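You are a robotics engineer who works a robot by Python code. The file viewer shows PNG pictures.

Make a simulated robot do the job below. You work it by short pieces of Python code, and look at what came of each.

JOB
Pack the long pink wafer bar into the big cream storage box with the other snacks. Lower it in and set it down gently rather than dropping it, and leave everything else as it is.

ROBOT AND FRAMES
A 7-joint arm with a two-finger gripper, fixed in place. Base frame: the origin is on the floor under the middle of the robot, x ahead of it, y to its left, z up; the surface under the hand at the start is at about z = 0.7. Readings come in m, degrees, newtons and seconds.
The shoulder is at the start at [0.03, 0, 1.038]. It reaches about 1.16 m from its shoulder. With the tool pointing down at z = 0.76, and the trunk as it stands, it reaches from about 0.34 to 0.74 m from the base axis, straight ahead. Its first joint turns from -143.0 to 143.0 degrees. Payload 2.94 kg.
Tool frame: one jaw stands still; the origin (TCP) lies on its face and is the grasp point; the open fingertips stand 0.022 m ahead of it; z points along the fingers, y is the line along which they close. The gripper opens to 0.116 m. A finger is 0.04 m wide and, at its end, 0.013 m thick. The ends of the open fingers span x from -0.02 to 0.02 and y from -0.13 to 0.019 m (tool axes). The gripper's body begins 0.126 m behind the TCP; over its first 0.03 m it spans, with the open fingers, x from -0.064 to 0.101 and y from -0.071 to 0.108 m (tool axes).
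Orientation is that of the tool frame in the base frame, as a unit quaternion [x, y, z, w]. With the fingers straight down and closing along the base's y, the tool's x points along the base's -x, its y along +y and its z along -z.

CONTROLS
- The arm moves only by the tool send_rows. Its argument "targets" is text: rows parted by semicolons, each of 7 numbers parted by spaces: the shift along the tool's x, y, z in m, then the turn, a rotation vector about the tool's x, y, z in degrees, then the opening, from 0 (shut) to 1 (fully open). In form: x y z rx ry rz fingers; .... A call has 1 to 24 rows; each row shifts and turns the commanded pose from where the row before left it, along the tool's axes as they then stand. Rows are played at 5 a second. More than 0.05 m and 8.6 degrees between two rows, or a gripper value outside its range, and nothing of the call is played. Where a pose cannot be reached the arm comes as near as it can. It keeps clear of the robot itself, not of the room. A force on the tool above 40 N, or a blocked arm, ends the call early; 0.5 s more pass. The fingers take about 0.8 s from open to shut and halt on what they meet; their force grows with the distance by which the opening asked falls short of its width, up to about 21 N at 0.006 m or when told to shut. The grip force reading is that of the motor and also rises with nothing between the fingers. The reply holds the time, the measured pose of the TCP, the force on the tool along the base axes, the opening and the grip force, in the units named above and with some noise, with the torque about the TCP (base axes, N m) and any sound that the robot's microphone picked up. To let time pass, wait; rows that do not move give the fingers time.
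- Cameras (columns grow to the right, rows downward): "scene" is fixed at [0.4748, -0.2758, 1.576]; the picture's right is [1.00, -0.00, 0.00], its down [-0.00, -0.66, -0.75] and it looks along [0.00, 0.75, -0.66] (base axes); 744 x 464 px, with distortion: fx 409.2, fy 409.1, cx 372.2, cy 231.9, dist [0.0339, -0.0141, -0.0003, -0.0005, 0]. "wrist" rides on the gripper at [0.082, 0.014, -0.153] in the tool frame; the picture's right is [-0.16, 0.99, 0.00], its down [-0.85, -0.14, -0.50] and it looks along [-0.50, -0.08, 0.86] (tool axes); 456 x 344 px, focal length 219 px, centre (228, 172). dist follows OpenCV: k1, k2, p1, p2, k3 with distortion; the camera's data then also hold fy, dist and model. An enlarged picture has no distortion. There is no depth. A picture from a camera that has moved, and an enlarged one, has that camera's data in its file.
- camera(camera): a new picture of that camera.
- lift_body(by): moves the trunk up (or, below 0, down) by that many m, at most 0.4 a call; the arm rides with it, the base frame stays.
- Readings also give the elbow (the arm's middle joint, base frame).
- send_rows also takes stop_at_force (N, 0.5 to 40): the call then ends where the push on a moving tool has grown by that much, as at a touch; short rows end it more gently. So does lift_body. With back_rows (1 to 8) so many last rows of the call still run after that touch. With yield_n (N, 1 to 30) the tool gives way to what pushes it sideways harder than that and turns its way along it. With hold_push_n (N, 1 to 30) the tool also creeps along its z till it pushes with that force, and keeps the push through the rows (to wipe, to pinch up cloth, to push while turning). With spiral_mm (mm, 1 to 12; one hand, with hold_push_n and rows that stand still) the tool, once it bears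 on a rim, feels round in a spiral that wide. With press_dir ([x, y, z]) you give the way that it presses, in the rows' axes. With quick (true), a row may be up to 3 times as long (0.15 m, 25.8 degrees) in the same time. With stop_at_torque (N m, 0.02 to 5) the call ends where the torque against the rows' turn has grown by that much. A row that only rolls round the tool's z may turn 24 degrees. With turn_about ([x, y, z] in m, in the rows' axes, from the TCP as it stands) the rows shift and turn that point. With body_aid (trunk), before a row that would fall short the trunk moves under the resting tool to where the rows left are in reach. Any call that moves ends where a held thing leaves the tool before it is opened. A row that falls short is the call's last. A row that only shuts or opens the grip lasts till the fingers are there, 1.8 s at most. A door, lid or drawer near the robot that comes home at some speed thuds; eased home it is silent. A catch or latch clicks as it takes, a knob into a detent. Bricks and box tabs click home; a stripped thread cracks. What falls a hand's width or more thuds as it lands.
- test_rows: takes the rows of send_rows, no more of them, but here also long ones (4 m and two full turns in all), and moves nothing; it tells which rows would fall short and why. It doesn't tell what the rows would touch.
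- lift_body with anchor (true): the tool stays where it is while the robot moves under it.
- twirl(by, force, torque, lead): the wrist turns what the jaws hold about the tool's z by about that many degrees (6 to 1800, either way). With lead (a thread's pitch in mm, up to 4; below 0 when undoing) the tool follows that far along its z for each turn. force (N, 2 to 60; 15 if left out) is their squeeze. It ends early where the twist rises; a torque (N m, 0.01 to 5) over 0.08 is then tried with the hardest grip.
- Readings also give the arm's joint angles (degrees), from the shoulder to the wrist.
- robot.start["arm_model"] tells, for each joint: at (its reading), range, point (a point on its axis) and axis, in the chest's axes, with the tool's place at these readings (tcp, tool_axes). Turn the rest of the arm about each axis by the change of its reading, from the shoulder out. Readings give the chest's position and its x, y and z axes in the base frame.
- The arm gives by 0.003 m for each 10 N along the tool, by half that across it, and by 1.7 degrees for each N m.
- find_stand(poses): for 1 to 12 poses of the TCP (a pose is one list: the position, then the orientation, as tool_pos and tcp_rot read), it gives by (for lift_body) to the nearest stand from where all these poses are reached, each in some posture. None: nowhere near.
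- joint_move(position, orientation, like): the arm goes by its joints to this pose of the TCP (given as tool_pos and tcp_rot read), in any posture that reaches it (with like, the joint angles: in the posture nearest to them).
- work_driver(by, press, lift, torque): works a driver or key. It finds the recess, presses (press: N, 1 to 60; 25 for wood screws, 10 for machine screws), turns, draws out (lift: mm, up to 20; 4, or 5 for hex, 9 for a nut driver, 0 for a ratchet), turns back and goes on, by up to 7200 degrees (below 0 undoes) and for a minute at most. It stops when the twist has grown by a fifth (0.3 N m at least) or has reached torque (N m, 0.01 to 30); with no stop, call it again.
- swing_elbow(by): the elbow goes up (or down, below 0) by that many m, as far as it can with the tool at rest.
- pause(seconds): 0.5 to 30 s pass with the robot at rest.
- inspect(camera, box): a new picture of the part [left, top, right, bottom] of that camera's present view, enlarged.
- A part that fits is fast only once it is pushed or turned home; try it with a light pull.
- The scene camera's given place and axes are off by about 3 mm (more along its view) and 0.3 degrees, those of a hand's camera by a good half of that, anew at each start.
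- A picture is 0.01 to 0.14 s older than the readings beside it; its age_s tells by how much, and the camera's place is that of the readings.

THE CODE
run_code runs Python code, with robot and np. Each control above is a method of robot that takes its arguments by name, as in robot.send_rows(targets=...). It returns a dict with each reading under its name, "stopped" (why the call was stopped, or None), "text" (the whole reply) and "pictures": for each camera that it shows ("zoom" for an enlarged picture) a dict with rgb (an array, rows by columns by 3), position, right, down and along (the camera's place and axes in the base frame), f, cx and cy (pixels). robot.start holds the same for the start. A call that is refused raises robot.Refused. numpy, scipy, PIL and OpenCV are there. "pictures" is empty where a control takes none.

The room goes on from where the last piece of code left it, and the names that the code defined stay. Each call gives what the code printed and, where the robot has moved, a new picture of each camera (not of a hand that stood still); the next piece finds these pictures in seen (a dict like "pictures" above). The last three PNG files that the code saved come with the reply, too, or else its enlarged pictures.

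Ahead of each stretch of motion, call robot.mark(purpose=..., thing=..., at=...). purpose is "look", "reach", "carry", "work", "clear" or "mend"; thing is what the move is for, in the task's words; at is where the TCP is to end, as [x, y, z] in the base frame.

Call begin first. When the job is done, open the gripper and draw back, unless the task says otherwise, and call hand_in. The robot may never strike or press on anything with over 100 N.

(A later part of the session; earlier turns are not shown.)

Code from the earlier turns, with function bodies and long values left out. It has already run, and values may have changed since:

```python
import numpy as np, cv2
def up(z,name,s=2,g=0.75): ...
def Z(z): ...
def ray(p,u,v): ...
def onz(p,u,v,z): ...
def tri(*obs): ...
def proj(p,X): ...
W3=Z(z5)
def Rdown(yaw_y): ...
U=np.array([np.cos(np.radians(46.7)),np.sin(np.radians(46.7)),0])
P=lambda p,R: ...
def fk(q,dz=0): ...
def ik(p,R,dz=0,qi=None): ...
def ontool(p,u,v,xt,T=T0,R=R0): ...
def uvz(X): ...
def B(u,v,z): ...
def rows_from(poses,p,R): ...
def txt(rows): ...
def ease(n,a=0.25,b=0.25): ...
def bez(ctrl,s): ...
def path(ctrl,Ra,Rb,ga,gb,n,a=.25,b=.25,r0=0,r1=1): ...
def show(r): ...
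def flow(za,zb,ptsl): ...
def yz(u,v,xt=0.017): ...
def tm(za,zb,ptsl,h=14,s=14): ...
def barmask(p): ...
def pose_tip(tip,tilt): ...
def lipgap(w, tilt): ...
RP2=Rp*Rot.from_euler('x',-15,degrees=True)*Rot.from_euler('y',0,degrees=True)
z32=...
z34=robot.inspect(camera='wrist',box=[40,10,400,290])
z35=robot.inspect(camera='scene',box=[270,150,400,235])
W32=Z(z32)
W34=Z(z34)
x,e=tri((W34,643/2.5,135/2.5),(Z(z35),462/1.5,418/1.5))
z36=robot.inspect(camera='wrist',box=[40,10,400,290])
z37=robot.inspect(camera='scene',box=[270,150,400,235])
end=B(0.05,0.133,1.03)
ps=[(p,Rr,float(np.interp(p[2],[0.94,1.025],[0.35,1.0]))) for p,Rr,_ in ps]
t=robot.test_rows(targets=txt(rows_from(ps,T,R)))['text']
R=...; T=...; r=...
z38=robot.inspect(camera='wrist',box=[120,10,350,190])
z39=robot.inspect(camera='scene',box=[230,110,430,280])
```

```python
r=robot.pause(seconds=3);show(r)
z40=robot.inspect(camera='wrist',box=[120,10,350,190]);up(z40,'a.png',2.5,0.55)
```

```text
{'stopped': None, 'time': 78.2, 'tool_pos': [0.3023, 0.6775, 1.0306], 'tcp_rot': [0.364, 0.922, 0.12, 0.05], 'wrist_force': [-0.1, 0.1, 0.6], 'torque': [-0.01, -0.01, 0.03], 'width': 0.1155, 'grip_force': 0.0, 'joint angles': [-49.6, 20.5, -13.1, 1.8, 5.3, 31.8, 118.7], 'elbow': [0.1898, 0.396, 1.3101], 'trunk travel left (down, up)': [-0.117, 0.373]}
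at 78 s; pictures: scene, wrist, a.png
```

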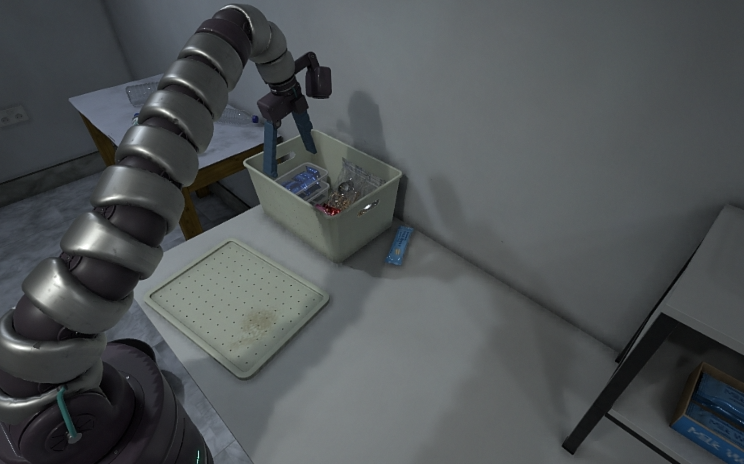

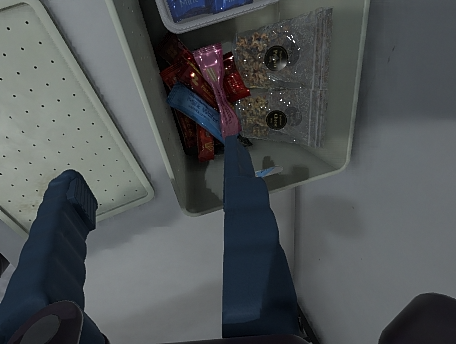

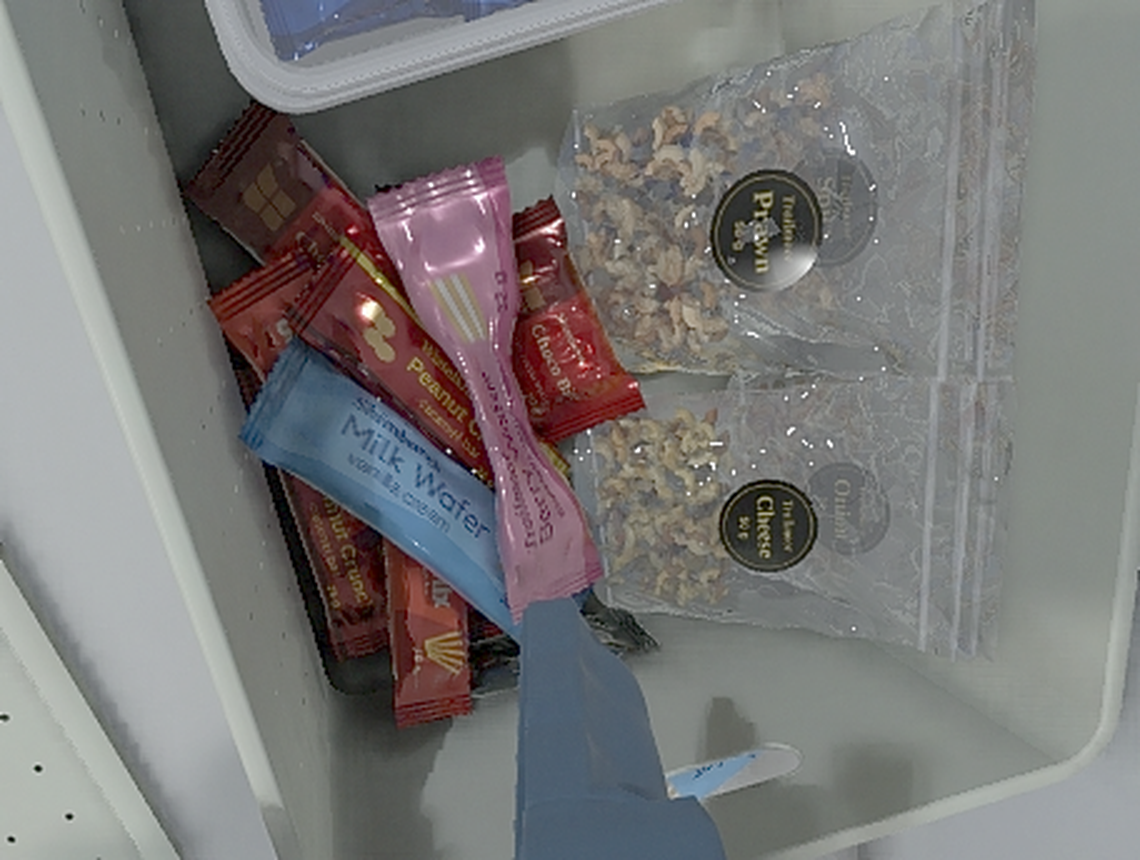

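Request:
hand_in()

```text
Handed in.
```

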